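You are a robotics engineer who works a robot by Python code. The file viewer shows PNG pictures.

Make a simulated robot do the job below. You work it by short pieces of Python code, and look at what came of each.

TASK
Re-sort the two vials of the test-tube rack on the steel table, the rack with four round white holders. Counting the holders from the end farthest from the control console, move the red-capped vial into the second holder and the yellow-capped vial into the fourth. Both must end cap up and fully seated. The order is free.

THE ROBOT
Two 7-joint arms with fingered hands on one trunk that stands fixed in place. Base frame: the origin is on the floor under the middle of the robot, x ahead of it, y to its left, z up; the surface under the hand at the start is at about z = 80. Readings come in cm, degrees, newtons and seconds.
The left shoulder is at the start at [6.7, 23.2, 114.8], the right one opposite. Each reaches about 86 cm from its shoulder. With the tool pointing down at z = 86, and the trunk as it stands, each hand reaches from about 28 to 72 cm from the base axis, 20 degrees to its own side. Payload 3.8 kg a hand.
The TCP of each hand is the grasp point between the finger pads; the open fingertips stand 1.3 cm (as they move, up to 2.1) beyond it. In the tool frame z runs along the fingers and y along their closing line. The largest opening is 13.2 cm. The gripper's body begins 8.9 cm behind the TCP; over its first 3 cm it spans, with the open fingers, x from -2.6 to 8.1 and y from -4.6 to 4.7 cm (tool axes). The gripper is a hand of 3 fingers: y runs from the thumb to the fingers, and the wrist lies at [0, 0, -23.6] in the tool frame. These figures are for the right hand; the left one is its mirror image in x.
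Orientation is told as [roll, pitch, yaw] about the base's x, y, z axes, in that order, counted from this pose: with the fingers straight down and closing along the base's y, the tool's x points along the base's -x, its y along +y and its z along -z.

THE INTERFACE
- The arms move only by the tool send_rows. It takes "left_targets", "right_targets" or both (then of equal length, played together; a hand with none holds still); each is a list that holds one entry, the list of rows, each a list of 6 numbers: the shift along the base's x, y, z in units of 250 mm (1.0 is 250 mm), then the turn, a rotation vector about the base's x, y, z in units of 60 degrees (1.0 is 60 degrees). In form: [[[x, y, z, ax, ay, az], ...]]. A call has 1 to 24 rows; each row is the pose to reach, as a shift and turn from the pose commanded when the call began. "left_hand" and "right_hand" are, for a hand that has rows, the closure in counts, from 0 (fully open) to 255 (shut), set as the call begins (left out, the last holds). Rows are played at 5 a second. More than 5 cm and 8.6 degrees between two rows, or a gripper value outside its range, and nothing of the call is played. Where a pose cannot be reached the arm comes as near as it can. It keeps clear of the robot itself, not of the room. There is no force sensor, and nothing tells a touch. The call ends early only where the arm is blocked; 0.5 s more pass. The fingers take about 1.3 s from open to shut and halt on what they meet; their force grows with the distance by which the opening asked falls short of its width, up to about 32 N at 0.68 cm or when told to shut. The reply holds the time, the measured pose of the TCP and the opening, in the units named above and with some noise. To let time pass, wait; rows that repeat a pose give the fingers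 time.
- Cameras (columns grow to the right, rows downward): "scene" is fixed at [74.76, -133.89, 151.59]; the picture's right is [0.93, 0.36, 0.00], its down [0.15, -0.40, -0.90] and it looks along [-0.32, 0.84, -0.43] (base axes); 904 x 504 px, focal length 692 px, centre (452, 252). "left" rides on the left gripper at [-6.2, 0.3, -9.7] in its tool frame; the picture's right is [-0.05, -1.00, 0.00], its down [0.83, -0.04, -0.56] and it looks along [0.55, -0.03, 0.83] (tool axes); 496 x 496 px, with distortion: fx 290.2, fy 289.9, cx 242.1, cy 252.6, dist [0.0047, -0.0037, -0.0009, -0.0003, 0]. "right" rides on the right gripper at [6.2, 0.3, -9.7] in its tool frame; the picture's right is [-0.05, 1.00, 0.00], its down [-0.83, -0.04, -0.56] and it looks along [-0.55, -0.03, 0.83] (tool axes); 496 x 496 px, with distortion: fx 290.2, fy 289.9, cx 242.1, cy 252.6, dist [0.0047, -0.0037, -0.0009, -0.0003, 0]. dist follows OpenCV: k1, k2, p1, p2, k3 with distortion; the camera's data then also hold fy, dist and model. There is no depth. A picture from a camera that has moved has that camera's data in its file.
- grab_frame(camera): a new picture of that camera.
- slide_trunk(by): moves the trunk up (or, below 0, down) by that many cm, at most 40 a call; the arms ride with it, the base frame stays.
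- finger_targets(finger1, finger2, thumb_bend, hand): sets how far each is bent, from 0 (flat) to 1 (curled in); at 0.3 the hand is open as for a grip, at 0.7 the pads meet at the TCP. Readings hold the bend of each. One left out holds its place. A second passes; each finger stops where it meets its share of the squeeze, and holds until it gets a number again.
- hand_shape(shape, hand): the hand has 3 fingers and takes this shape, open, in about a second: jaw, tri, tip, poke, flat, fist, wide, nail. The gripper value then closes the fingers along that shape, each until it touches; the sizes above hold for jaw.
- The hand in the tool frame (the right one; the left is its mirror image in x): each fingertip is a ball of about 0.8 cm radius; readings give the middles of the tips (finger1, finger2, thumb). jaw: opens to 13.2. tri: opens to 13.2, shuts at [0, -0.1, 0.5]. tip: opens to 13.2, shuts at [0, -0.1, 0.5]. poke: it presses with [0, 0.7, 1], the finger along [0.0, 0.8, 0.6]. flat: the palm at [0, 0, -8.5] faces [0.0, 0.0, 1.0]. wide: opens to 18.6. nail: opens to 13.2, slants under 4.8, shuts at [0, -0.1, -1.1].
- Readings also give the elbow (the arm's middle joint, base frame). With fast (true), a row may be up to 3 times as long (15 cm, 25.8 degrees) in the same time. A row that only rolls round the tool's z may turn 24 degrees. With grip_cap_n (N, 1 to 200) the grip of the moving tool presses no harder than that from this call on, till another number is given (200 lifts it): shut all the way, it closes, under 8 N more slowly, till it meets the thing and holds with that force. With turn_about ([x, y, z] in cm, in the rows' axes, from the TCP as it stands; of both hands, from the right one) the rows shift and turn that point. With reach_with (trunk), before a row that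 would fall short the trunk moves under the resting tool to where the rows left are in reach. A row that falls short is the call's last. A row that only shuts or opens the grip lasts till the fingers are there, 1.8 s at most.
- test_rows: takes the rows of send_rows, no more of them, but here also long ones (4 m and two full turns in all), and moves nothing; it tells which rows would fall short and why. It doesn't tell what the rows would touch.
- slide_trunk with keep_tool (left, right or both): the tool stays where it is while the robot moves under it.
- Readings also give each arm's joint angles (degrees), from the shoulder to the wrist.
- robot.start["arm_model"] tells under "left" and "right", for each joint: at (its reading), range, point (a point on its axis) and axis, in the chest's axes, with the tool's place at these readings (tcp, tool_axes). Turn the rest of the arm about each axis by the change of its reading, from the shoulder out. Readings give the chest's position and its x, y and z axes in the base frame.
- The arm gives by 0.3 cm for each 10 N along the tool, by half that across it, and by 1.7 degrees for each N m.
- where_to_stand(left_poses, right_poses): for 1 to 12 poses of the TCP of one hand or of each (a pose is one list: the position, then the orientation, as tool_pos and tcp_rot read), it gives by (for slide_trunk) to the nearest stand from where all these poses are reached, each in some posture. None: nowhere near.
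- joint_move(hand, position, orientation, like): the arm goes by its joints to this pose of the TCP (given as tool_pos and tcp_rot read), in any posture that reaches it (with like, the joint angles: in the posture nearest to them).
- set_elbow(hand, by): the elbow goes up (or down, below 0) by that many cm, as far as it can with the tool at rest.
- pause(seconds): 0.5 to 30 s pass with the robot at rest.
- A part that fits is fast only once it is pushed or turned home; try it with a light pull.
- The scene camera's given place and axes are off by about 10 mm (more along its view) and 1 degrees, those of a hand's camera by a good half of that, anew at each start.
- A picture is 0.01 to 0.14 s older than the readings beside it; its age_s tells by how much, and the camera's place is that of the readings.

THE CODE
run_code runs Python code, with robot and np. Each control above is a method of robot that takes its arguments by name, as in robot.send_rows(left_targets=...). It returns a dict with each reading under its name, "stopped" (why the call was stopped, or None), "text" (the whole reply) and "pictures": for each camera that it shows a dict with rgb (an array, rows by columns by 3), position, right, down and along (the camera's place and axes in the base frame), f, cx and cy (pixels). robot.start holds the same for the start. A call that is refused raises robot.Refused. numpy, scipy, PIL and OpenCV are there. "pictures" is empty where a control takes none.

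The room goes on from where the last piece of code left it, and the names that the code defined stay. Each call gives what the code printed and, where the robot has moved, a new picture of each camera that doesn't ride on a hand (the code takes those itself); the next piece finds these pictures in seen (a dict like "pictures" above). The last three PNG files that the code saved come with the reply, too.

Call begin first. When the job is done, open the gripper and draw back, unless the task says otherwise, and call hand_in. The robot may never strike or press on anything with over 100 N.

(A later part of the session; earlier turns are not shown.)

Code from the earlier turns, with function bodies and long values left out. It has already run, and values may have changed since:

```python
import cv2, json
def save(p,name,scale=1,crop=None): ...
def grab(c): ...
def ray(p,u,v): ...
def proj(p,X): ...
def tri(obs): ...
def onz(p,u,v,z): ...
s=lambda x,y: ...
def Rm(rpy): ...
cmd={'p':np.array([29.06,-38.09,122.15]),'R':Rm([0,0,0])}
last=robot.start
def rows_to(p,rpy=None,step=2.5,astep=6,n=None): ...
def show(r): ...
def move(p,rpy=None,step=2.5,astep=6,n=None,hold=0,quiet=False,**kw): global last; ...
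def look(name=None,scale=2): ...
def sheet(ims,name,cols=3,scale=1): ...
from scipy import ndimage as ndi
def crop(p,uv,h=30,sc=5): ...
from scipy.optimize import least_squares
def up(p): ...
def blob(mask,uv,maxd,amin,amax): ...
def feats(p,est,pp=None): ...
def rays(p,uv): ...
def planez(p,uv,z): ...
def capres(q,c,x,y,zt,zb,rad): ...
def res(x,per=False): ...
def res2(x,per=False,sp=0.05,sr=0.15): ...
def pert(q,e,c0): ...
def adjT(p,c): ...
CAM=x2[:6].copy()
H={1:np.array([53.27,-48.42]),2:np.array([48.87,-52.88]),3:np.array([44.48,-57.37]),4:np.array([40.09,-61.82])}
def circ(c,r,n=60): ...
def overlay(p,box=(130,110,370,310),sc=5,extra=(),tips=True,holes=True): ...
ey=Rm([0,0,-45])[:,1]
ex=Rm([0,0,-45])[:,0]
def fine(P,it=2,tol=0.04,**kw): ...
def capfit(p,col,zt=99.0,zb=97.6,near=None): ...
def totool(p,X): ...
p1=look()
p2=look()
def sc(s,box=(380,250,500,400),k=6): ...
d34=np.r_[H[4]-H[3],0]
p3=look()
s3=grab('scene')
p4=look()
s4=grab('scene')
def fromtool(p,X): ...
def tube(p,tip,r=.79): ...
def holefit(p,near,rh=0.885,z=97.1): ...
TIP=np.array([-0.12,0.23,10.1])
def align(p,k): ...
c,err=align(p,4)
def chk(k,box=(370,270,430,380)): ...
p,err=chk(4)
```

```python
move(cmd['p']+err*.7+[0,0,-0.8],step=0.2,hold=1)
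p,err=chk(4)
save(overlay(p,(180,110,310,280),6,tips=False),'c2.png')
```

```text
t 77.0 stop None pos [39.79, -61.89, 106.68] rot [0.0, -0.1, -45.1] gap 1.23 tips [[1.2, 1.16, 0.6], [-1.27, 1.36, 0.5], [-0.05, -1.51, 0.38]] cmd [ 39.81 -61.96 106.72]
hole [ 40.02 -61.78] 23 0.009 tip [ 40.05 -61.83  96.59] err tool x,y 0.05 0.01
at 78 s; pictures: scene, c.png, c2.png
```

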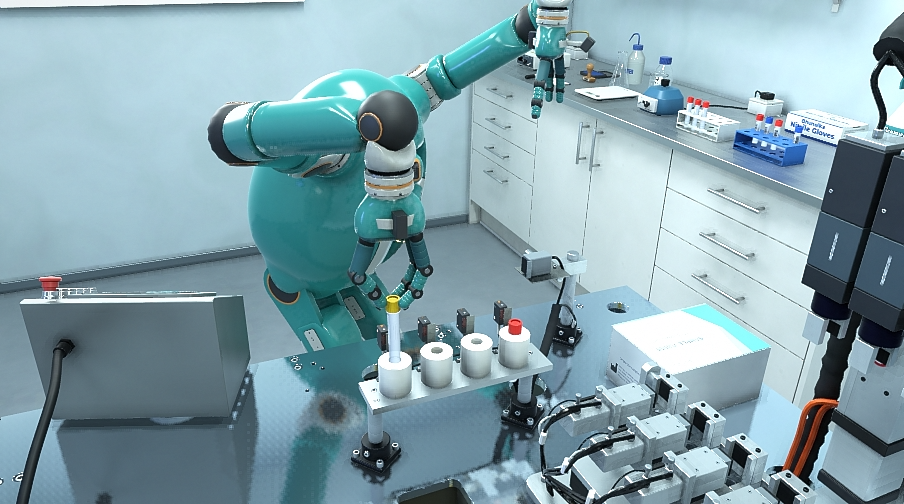

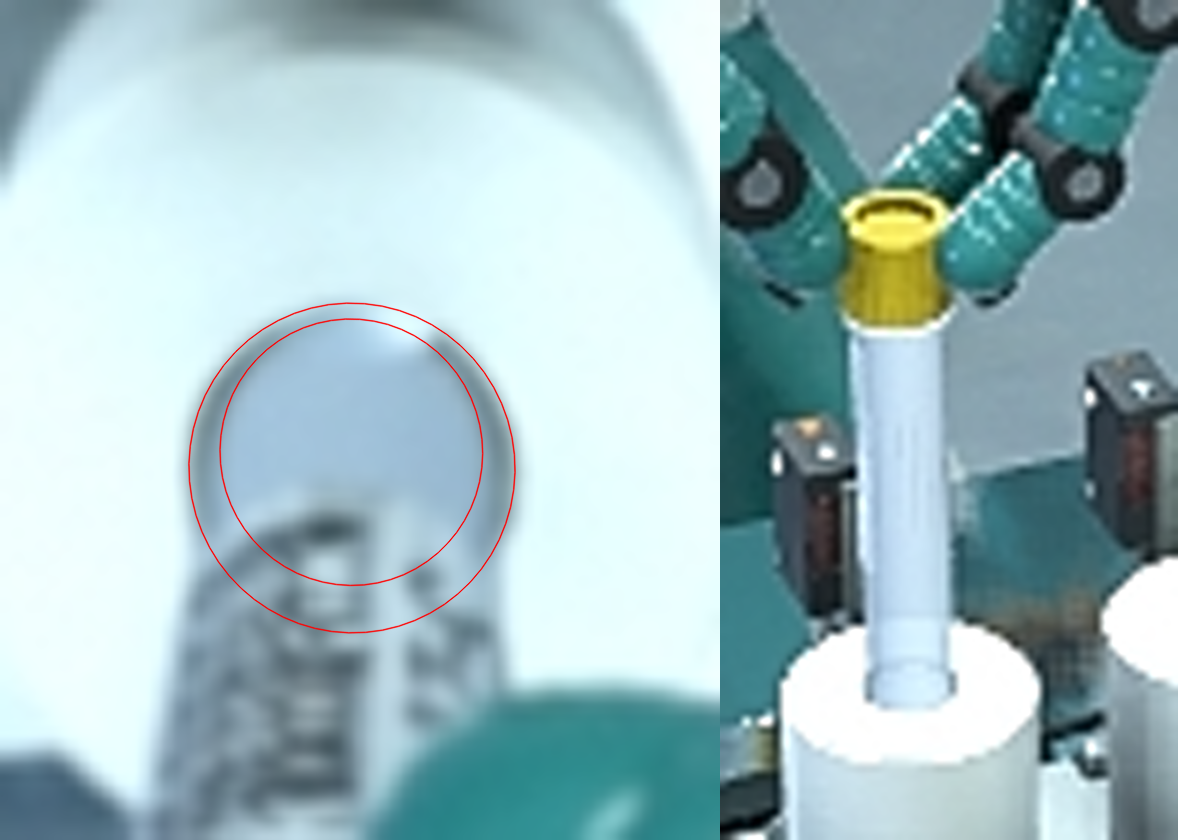

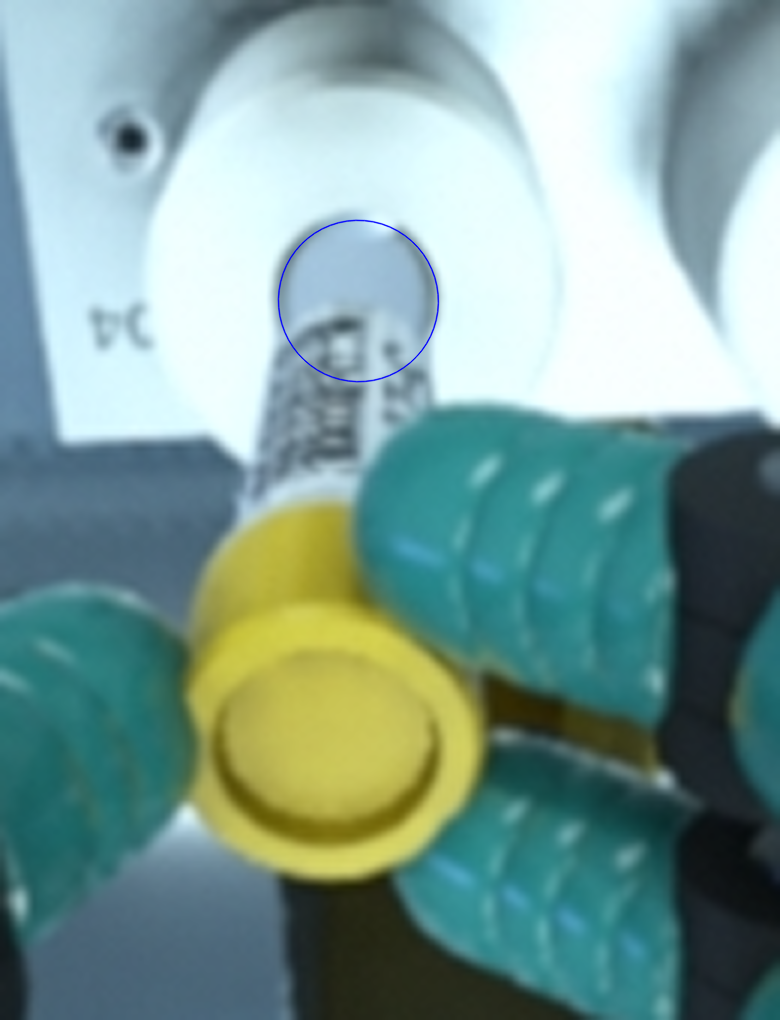

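```python
move(cmd['p']+[0,0,-3.4]+0.02*ey+0.03*ex,step=0.35,hold=1)
pa=look();sa=grab('scene')
move(cmd['p']+[0,0,-3.4]+0.03*ey,step=0.35,hold=1)
pb=look();sb=grab('scene')
sheet([overlay(p,(180,110,310,280),6,tips=False) for p in (pa,pb)],'c.png',2)
sheet([sc(s,(350,290,460,440),6) for s in (sa,sb)],'s.png',2)
```

```text
t 79.9 stop None pos [39.8, -61.92, 103.34] rot [0.0, 0.0, -45.1] gap 1.23 tips [[1.2, 1.16, 0.6], [-1.27, 1.36, 0.5], [-0.05, -1.51, 0.38]] cmd [ 39.8  -61.92 103.32]
t 82.7 stop None pos [39.76, -61.96, 99.92] rot [0.0, 0.0, -45.1] gap 1.23 tips [[1.2, 1.16, 0.6], [-1.27, 1.36, 0.5], [-0.02, -1.61, 0.38]] cmd [ 39.82 -61.9   99.92]
at 83 s; pictures: scene, c.png, s.png
```

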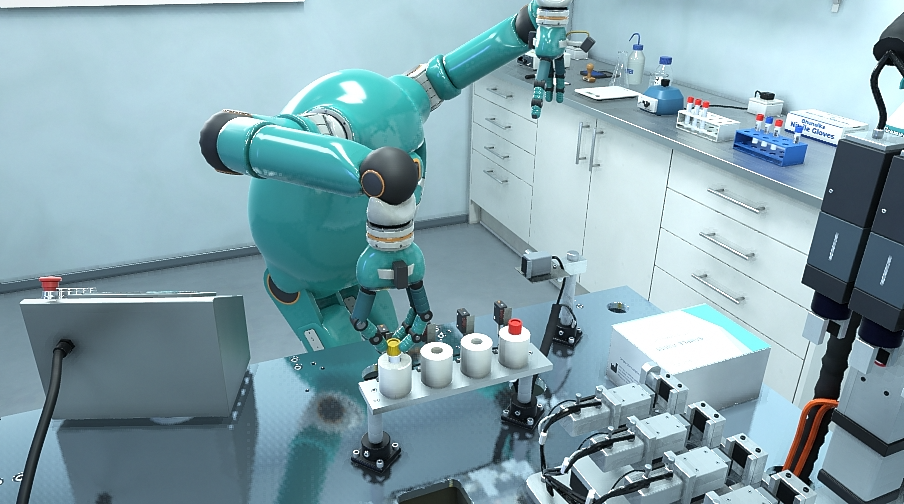

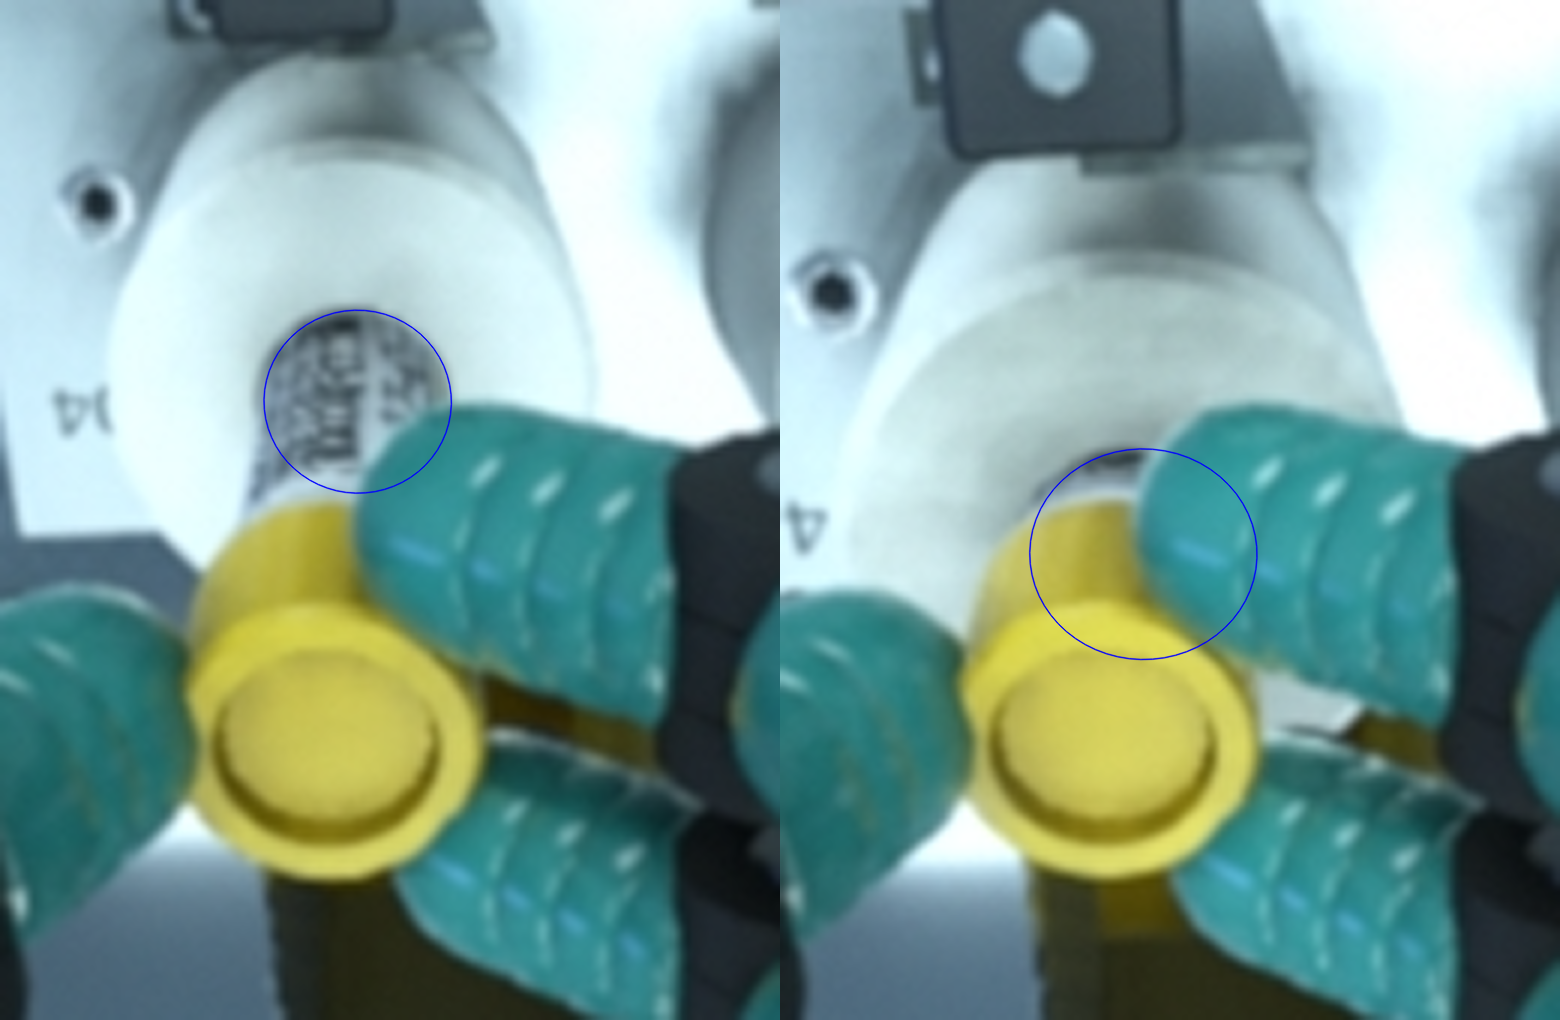

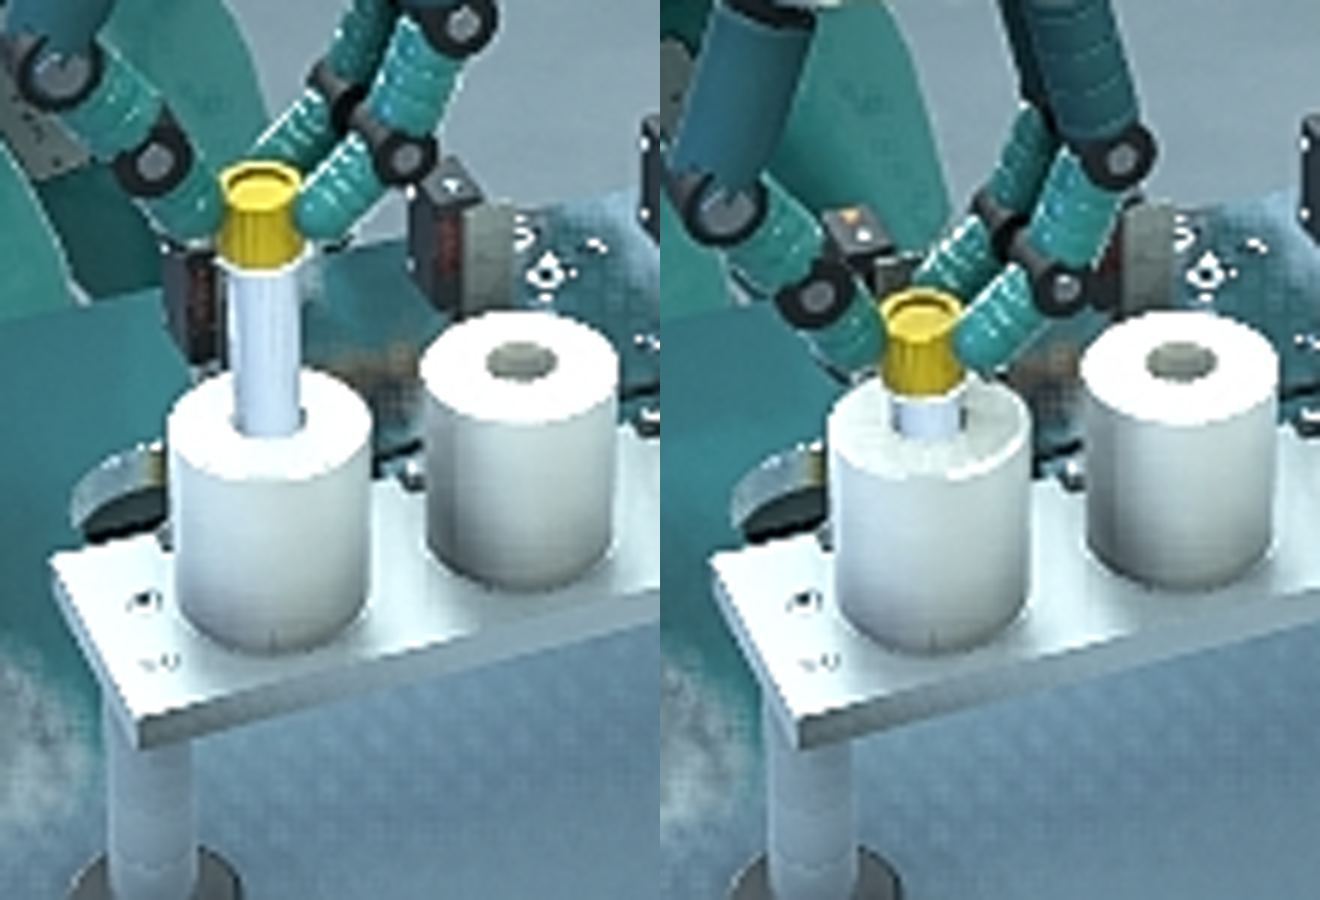

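```python
move(np.r_[cmd['p'][:2],98.8]+0.12*ey,step=0.2,hold=2)
pa=look();sa=grab('scene')
sheet([overlay(pa,(180,130,310,280),6,tips=False),sc(sa,(340,290,470,440),6)],'c.png',2)
```

```text
t 84.9 stop None pos [39.82, -61.78, 98.9] rot [0.0, -0.1, -45.1] gap 1.23 tips [[1.2, 1.16, 0.6], [-1.2, 1.21, 0.49], [0.03, -1.68, 0.4]] cmd [ 39.91 -61.82  98.8 ]
at 85 s; pictures: scene, c.png
```

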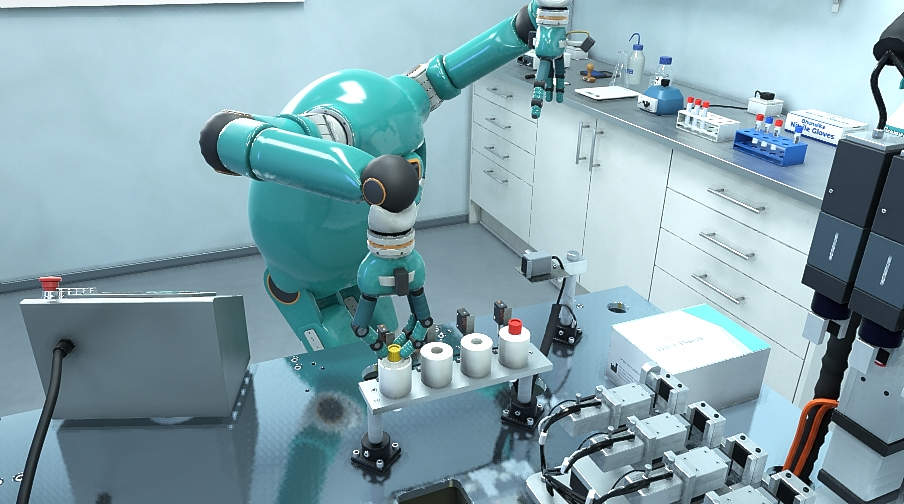

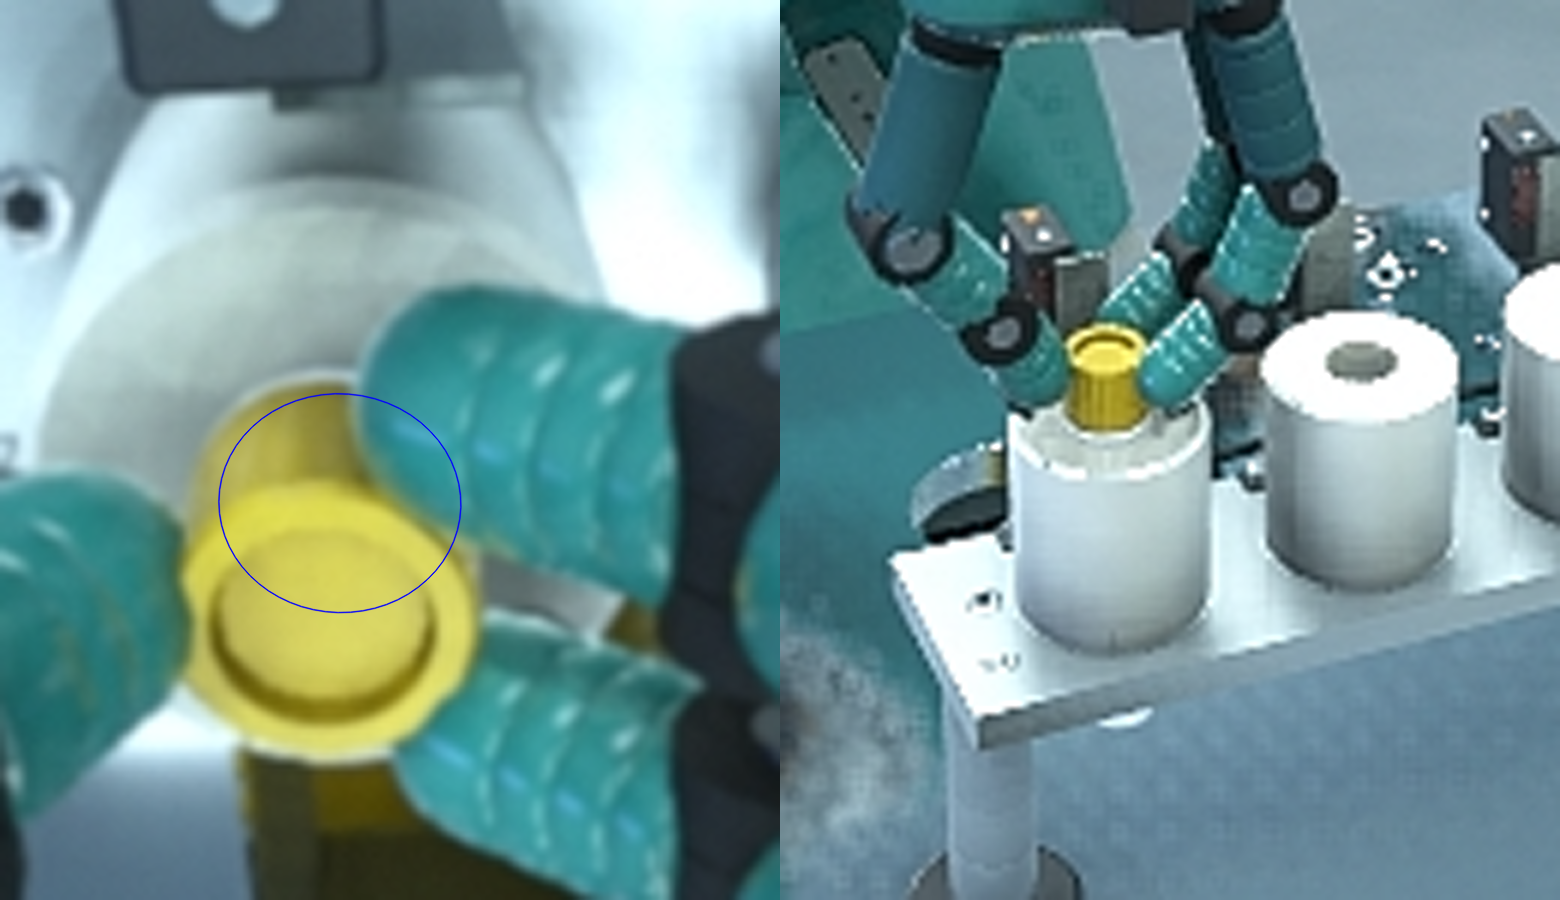

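```python
move(cmd['p']+[0,0,-0.1],hold=1)
move(cmd['p'],right_hand=205,hold=3)
move(cmd['p'],right_hand=178,hold=2)
move(cmd['p']+[0,0,5],step=0.8,hold=1)
pa=look();sa=grab('scene')
c,e=capfit(pa,'yel',near=H[4]);print(c,e)
save(overlay(pa,extra=[circ(np.r_[c,99],.95)],tips=False),'c.png')
save(sc(sa,(350,290,560,440),6),'s.png')
```

```text
t 85.9 stop None pos [39.84, -61.82, 98.74] rot [0.1, -0.1, -45.1] gap 1.23 tips [[1.2, 1.16, 0.6], [-1.2, 1.21, 0.49], [-0.05, -1.49, 0.49]] cmd [ 39.91 -61.82  98.7 ]
t 87.7 stop None pos [39.91, -61.66, 98.72] rot [0.1, -0.1, -45.1] gap 2.6 tips [[1.22, 2.1, 0.52], [-1.18, 2.05, 0.49], [-0.01, -2.17, 0.45]] cmd [ 39.91 -61.82  98.7 ]
t 88.9 stop None pos [39.92, -61.66, 98.73] rot [0.1, -0.1, -45.1] gap 4.01 tips [[1.14, 2.71, 0.54], [-1.25, 2.79, 0.52], [-0.06, -2.91, 0.46]] cmd [ 39.91 -61.82  98.7 ]
t 90.7 stop None pos [39.89, -61.83, 103.77] rot [0.1, -0.1, -45.1] gap 4.01 tips [[1.14, 2.71, 0.54], [-1.25, 2.79, 0.52], [-0.06, -2.91, 0.46]] cmd [ 39.91 -61.82 103.7 ]
[ 39.98 -61.78] 0.014083848275743716
at 91 s; pictures: scene, c.png, s.png
```

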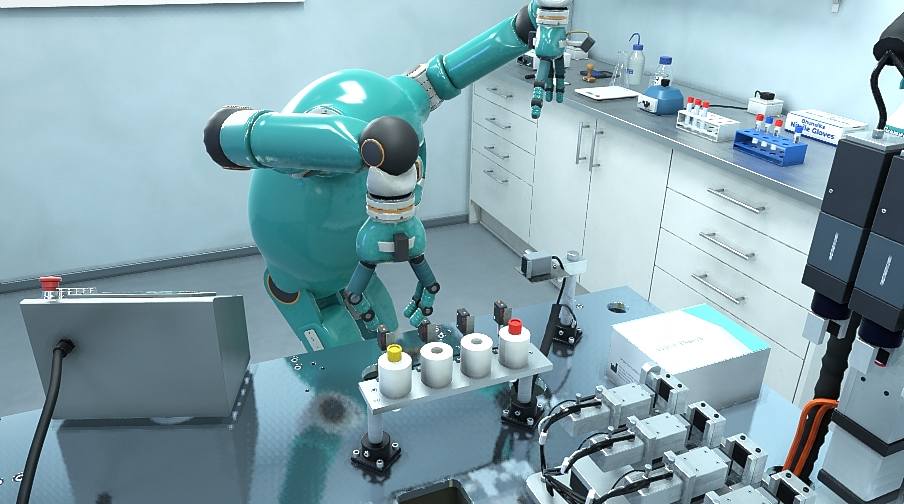

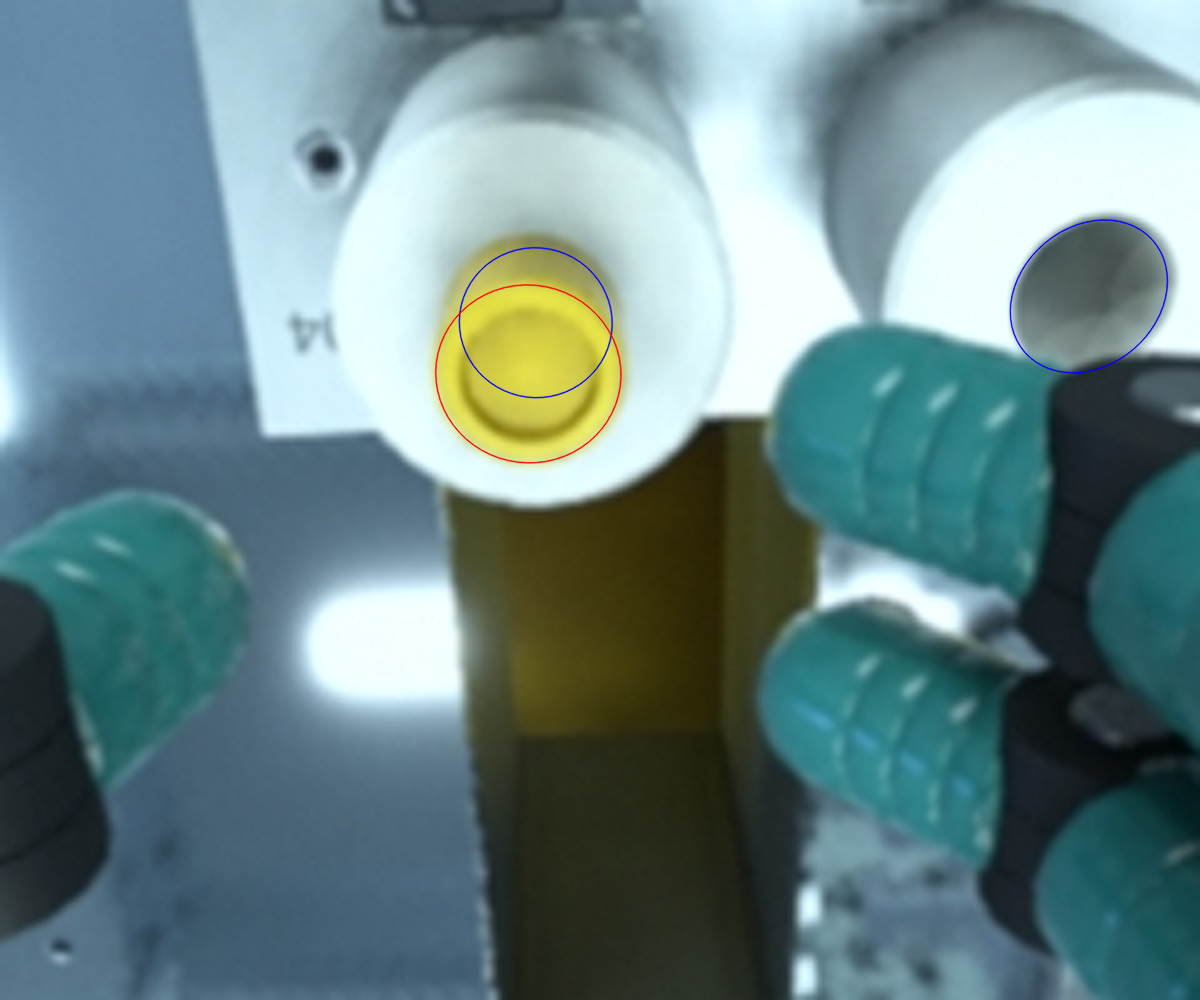

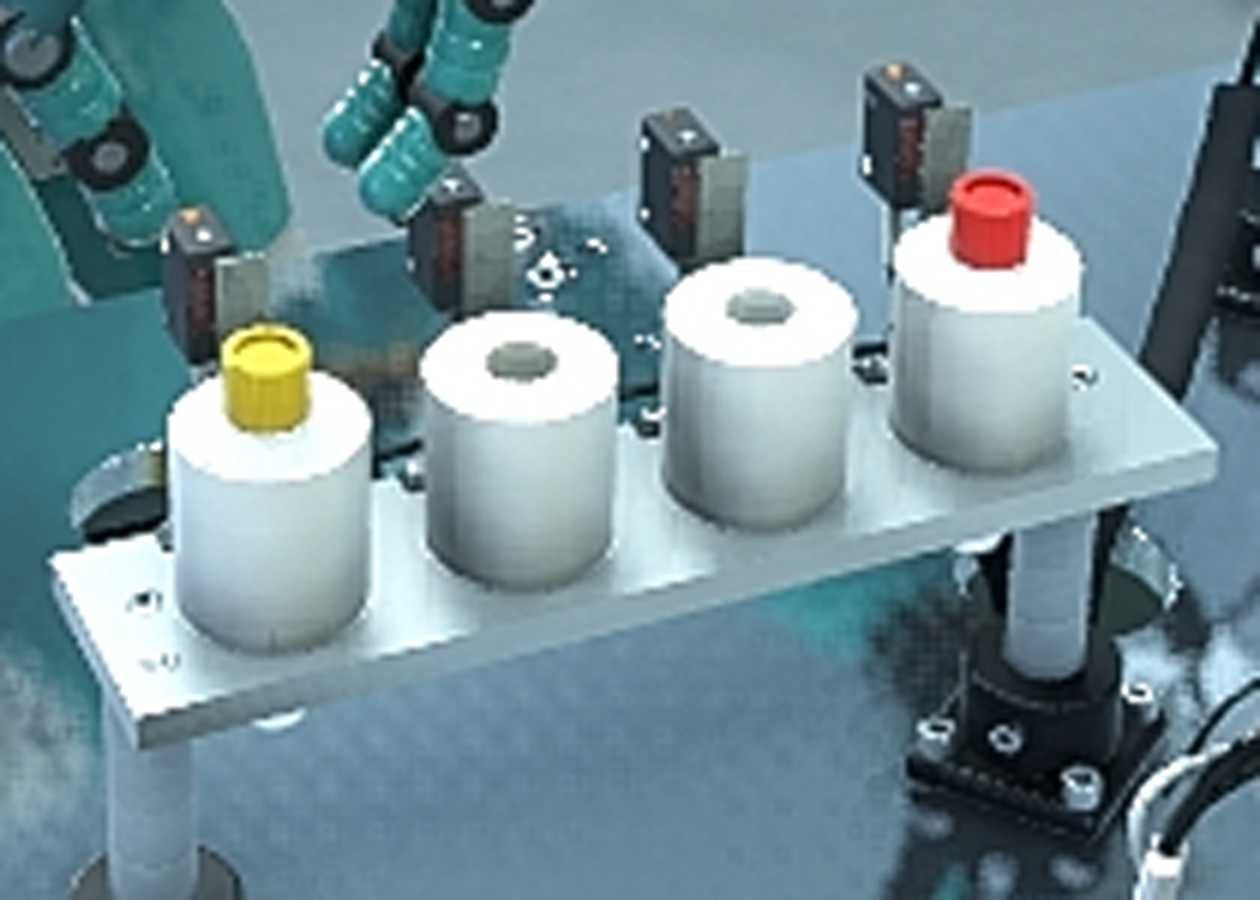

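```python
G=np.r_[H[1],98.82]-0.18*ey+0.03*ex
move(np.r_[cmd['p'][:2],105],hold=0,quiet=True)
move(np.r_[G[:2],105],step=1.5,hold=1)
move(G+[0,0,3],step=1,hold=2)
p=look();c,e=capfit(p,'red',near=H[1]);print(c,e,totool(p,np.r_[c,99]),p['right_joint angles'])
save(overlay(p,extra=[circ(np.r_[c,99],.95)]),'c.png');save(p,'r.png',2)
```

```text
t 94.8 stop None pos [53.2, -48.55, 105.02] rot [0.0, 0.0, -45.1] gap 3.98 tips [[1.14, 2.71, 0.54], [-1.25, 2.79, 0.52], [-0.06, -2.91, 0.46]] cmd [ 53.12 -48.53 105.  ]
t 96.0 stop None pos [53.06, -48.49, 101.74] rot [0.0, -0.1, -45.1] gap 3.98 tips [[1.14, 2.71, 0.54], [-1.25, 2.79, 0.52], [-0.06, -2.91, 0.46]] cmd [ 53.12 -48.53 101.82]
[ 53.27 -48.4 ] 0.011862585895774158 [-0.08  0.21  2.76] [-46.6, 136.7, 60.1, 58.9, -59.4, 87.6, 135.7]
at 97 s; pictures: scene, c.png, r.png
```

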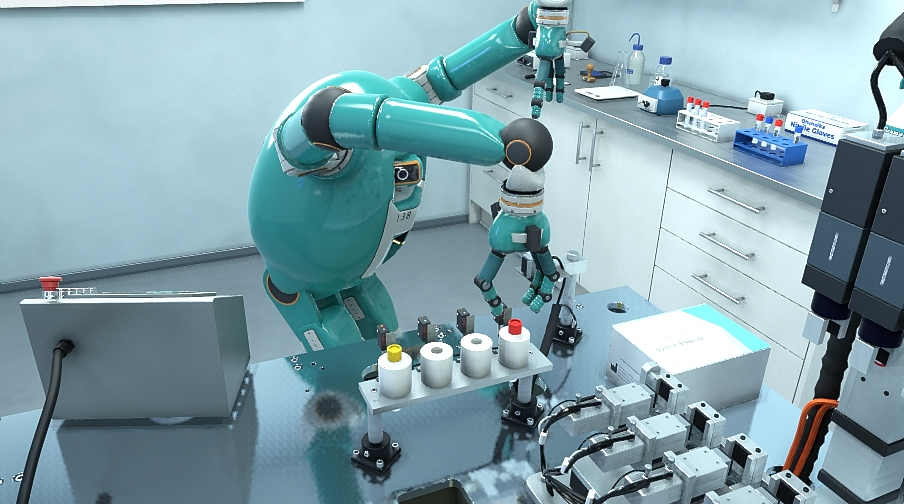

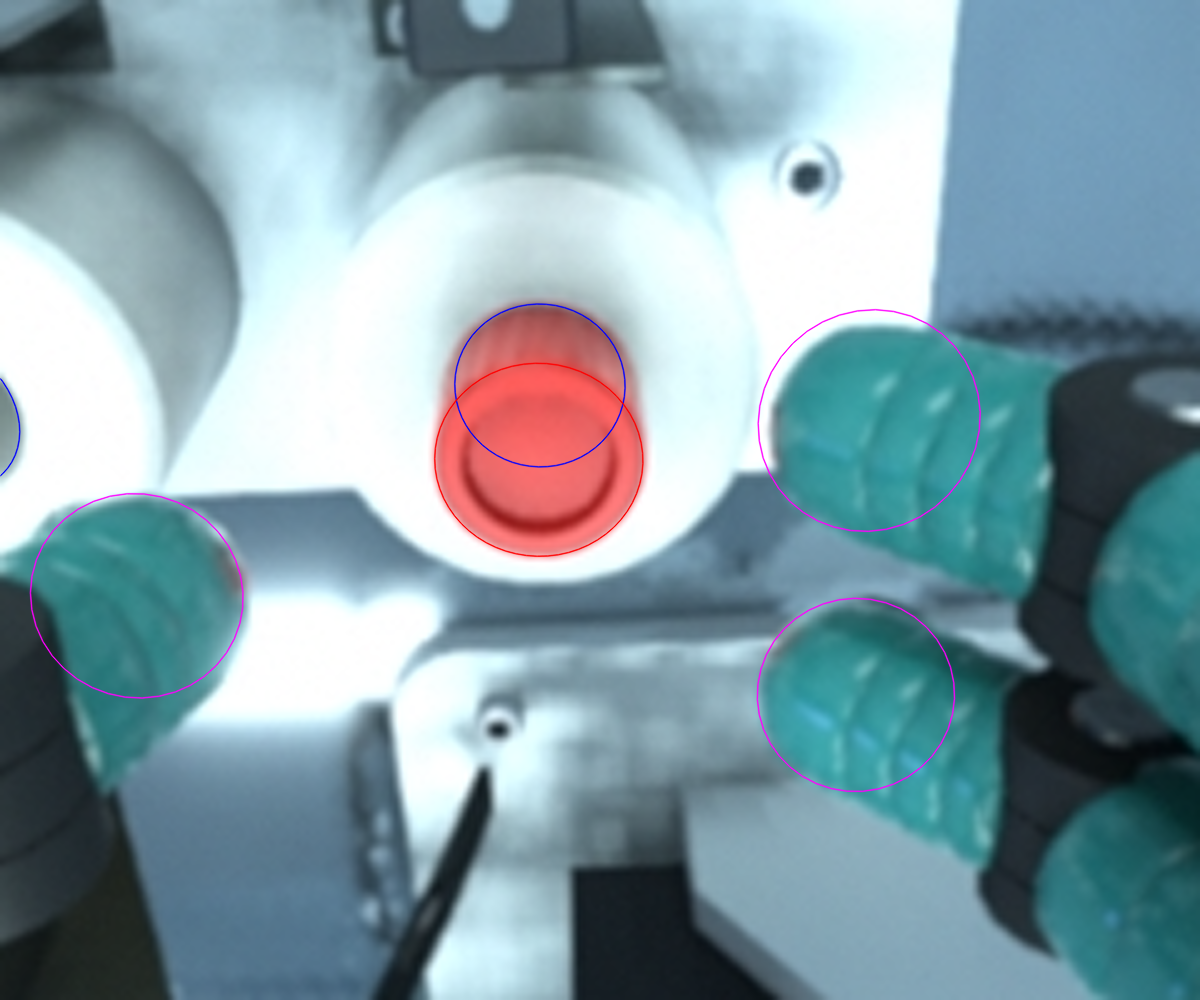

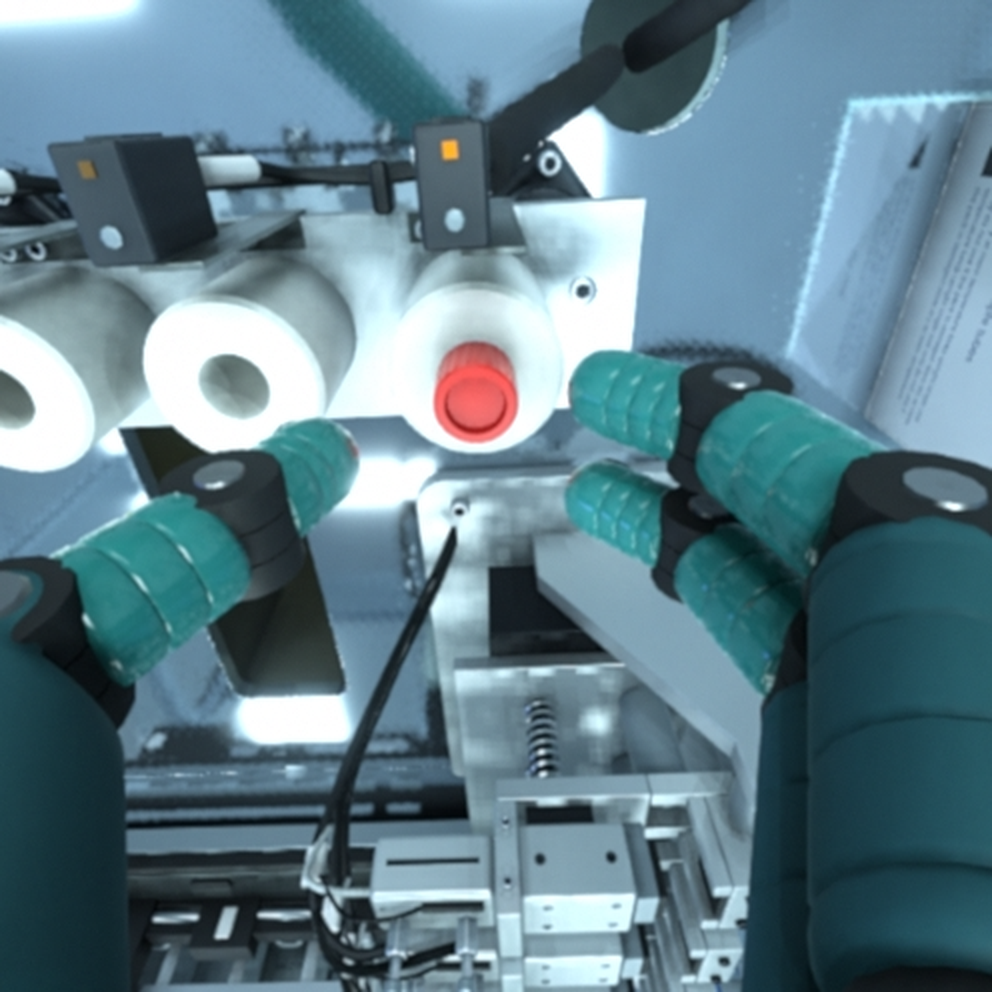

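```python
move(cmd['p']-[0,0,2.98],step=0.6,hold=2)
move(cmd['p'],right_hand=203,hold=3)
p=look();c,e=capfit(p,'red',near=H[1]);t=totool(p,np.r_[c,99]);print(c,e,t)
d=(t[0]+0.07)*ex+(t[1]-0.17)*ey+[0,0,98.84-p['right_tool_pos'][2]]
if np.abs(d).max()>0.07:
    move(cmd['p']+d,hold=2)
    p=look();c,e=capfit(p,'red',near=H[1]);t=totool(p,np.r_[c,99]);print(c,e,t)
save(overlay(p,extra=[circ(np.r_[c,99],.95)]),'c.png')
save(sc(grab('scene'),(450,270,580,400),7),'s.png')
```

```text
t 98.0 stop None pos [53.04, -48.63, 98.93] rot [0.0, 0.0, -45.1] gap 3.98 tips [[1.14, 2.71, 0.54], [-1.25, 2.79, 0.52], [-0.06, -2.91, 0.46]] cmd [ 53.12 -48.53  98.84]
t 99.4 stop None pos [53.05, -48.63, 98.95] rot [0.1, -0.1, -45.1] gap 2.61 tips [[1.11, 2.02, 0.62], [-1.29, 2.13, 0.56], [0.06, -2.22, 0.44]] cmd [ 53.12 -48.53  98.84]
[ 53.29 -48.52] 0.012530762468174028 [-0.09  0.24 -0.05]
t 100.6 stop None pos [53.13, -48.43, 98.82] rot [0.0, -0.1, -45.1] gap 2.6 tips [[1.11, 2.02, 0.62], [-1.16, 2.04, 0.53], [0.06, -2.22, 0.44]] cmd [ 53.19 -48.49  98.73]
[ 53.24 -48.41] 0.015037092708501287 [-0.06  0.09 -0.17]
at 101 s; pictures: scene, c.png, s.png
```

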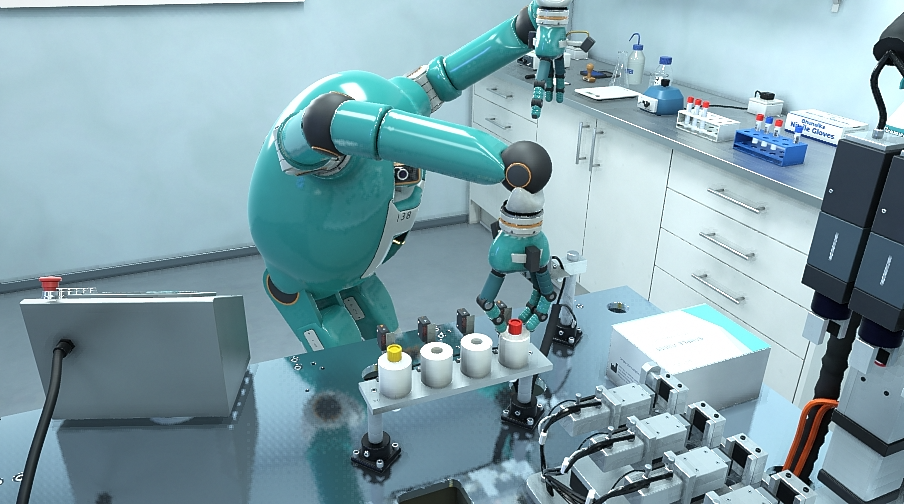

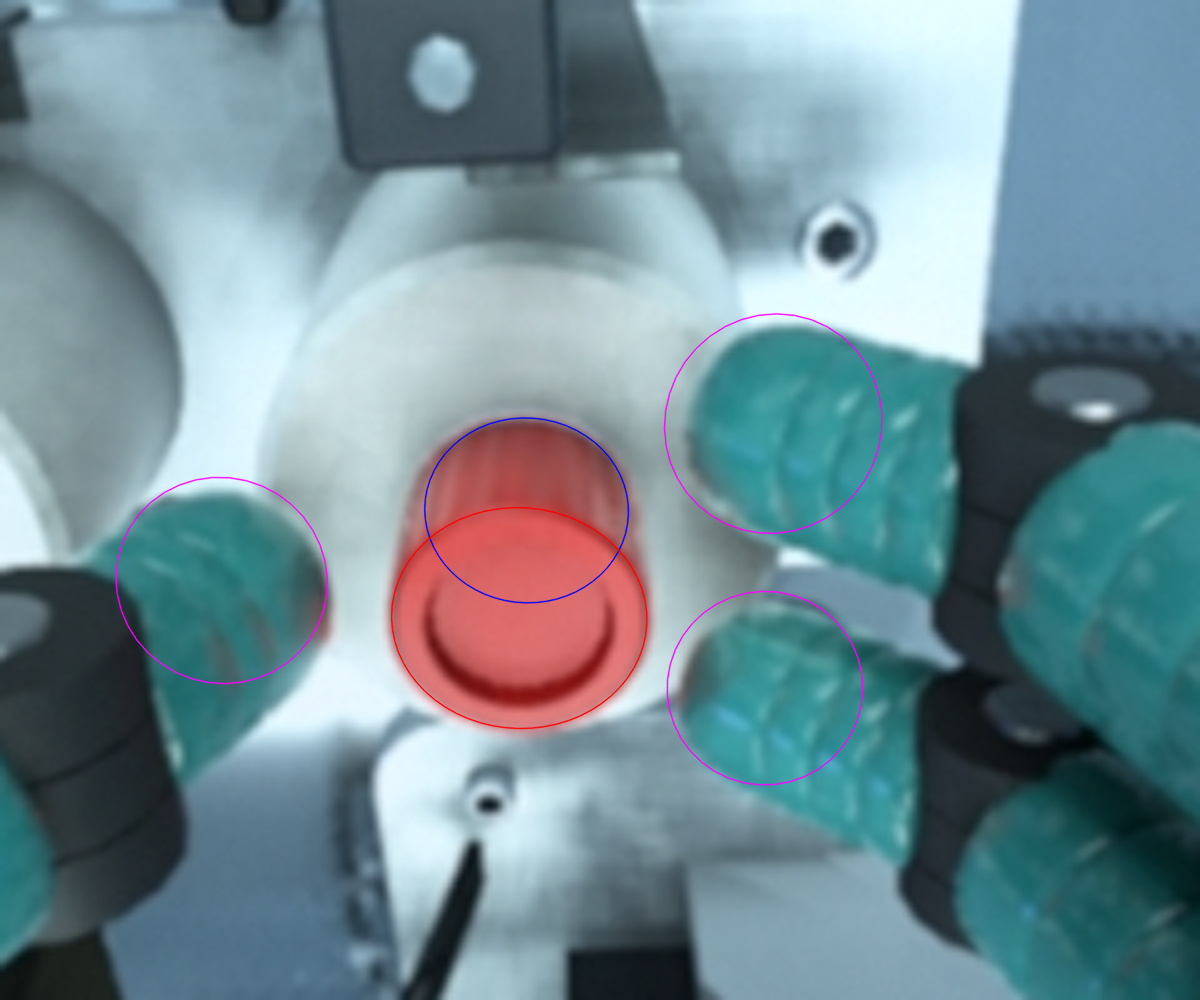

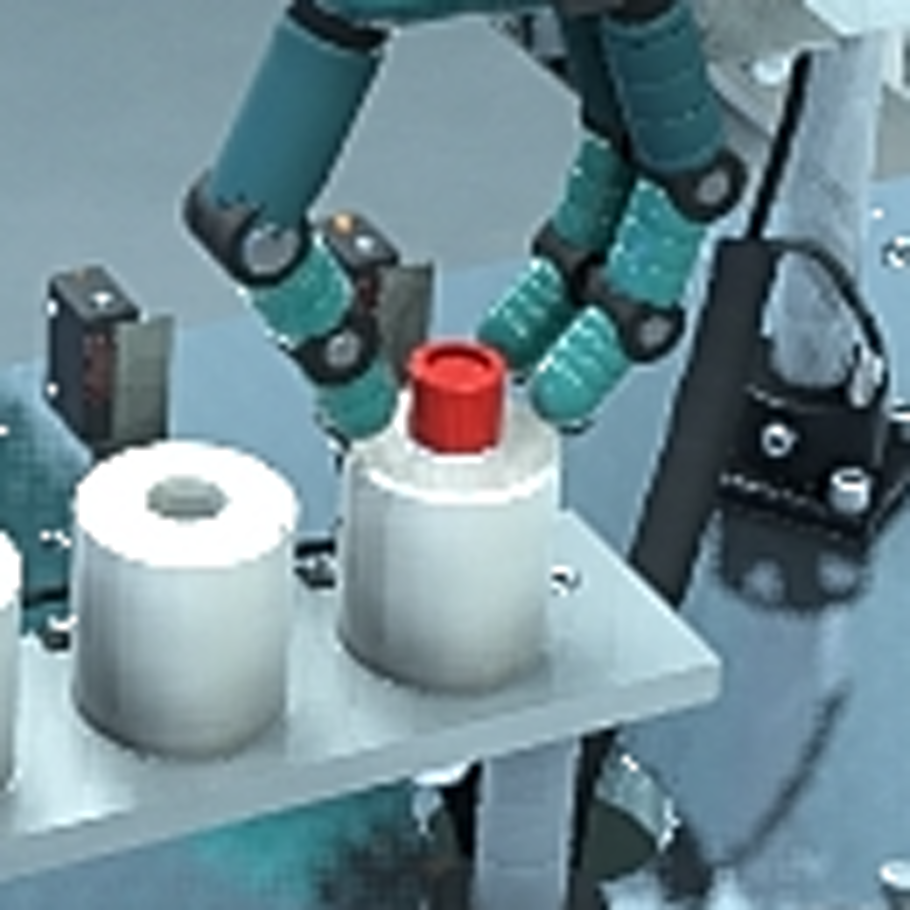

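```python
move(cmd['p'],right_hand=255,hold=5,grip_cap_n=12)
pa=look();sa=grab('scene');grasp_meas=np.array(pa['right_tool_pos'])
assert 0.9<last['right_finger_gap']<1.7
move(cmd['p']+[0,0,4],step=0.4,hold=1)
pb=look();sb=grab('scene')
sheet([overlay(p,(180,130,310,280),6,tips=False) for p in (pa,pb)],'c.png',2)
sheet([sc(s,(460,260,570,400),6) for s in (sa,sb)],'s.png',2)
```

```text
t 102.9 stop None pos [53.13, -48.43, 98.83] rot [0.1, -0.1, -45.1] gap 1.14 tips [[1.09, 1.11, 0.52], [-1.16, 1.33, 0.45], [-0.02, -1.51, 0.43]] cmd [ 53.19 -48.49  98.73]
t 105.8 stop None pos [53.17, -48.61, 102.88] rot [0.1, -0.1, -45.1] gap 1.14 tips [[1.09, 1.11, 0.52], [-1.16, 1.33, 0.45], [-0.02, -1.51, 0.43]] cmd [ 53.19 -48.49 102.73]
at 106 s; pictures: scene, c.png, s.png
```

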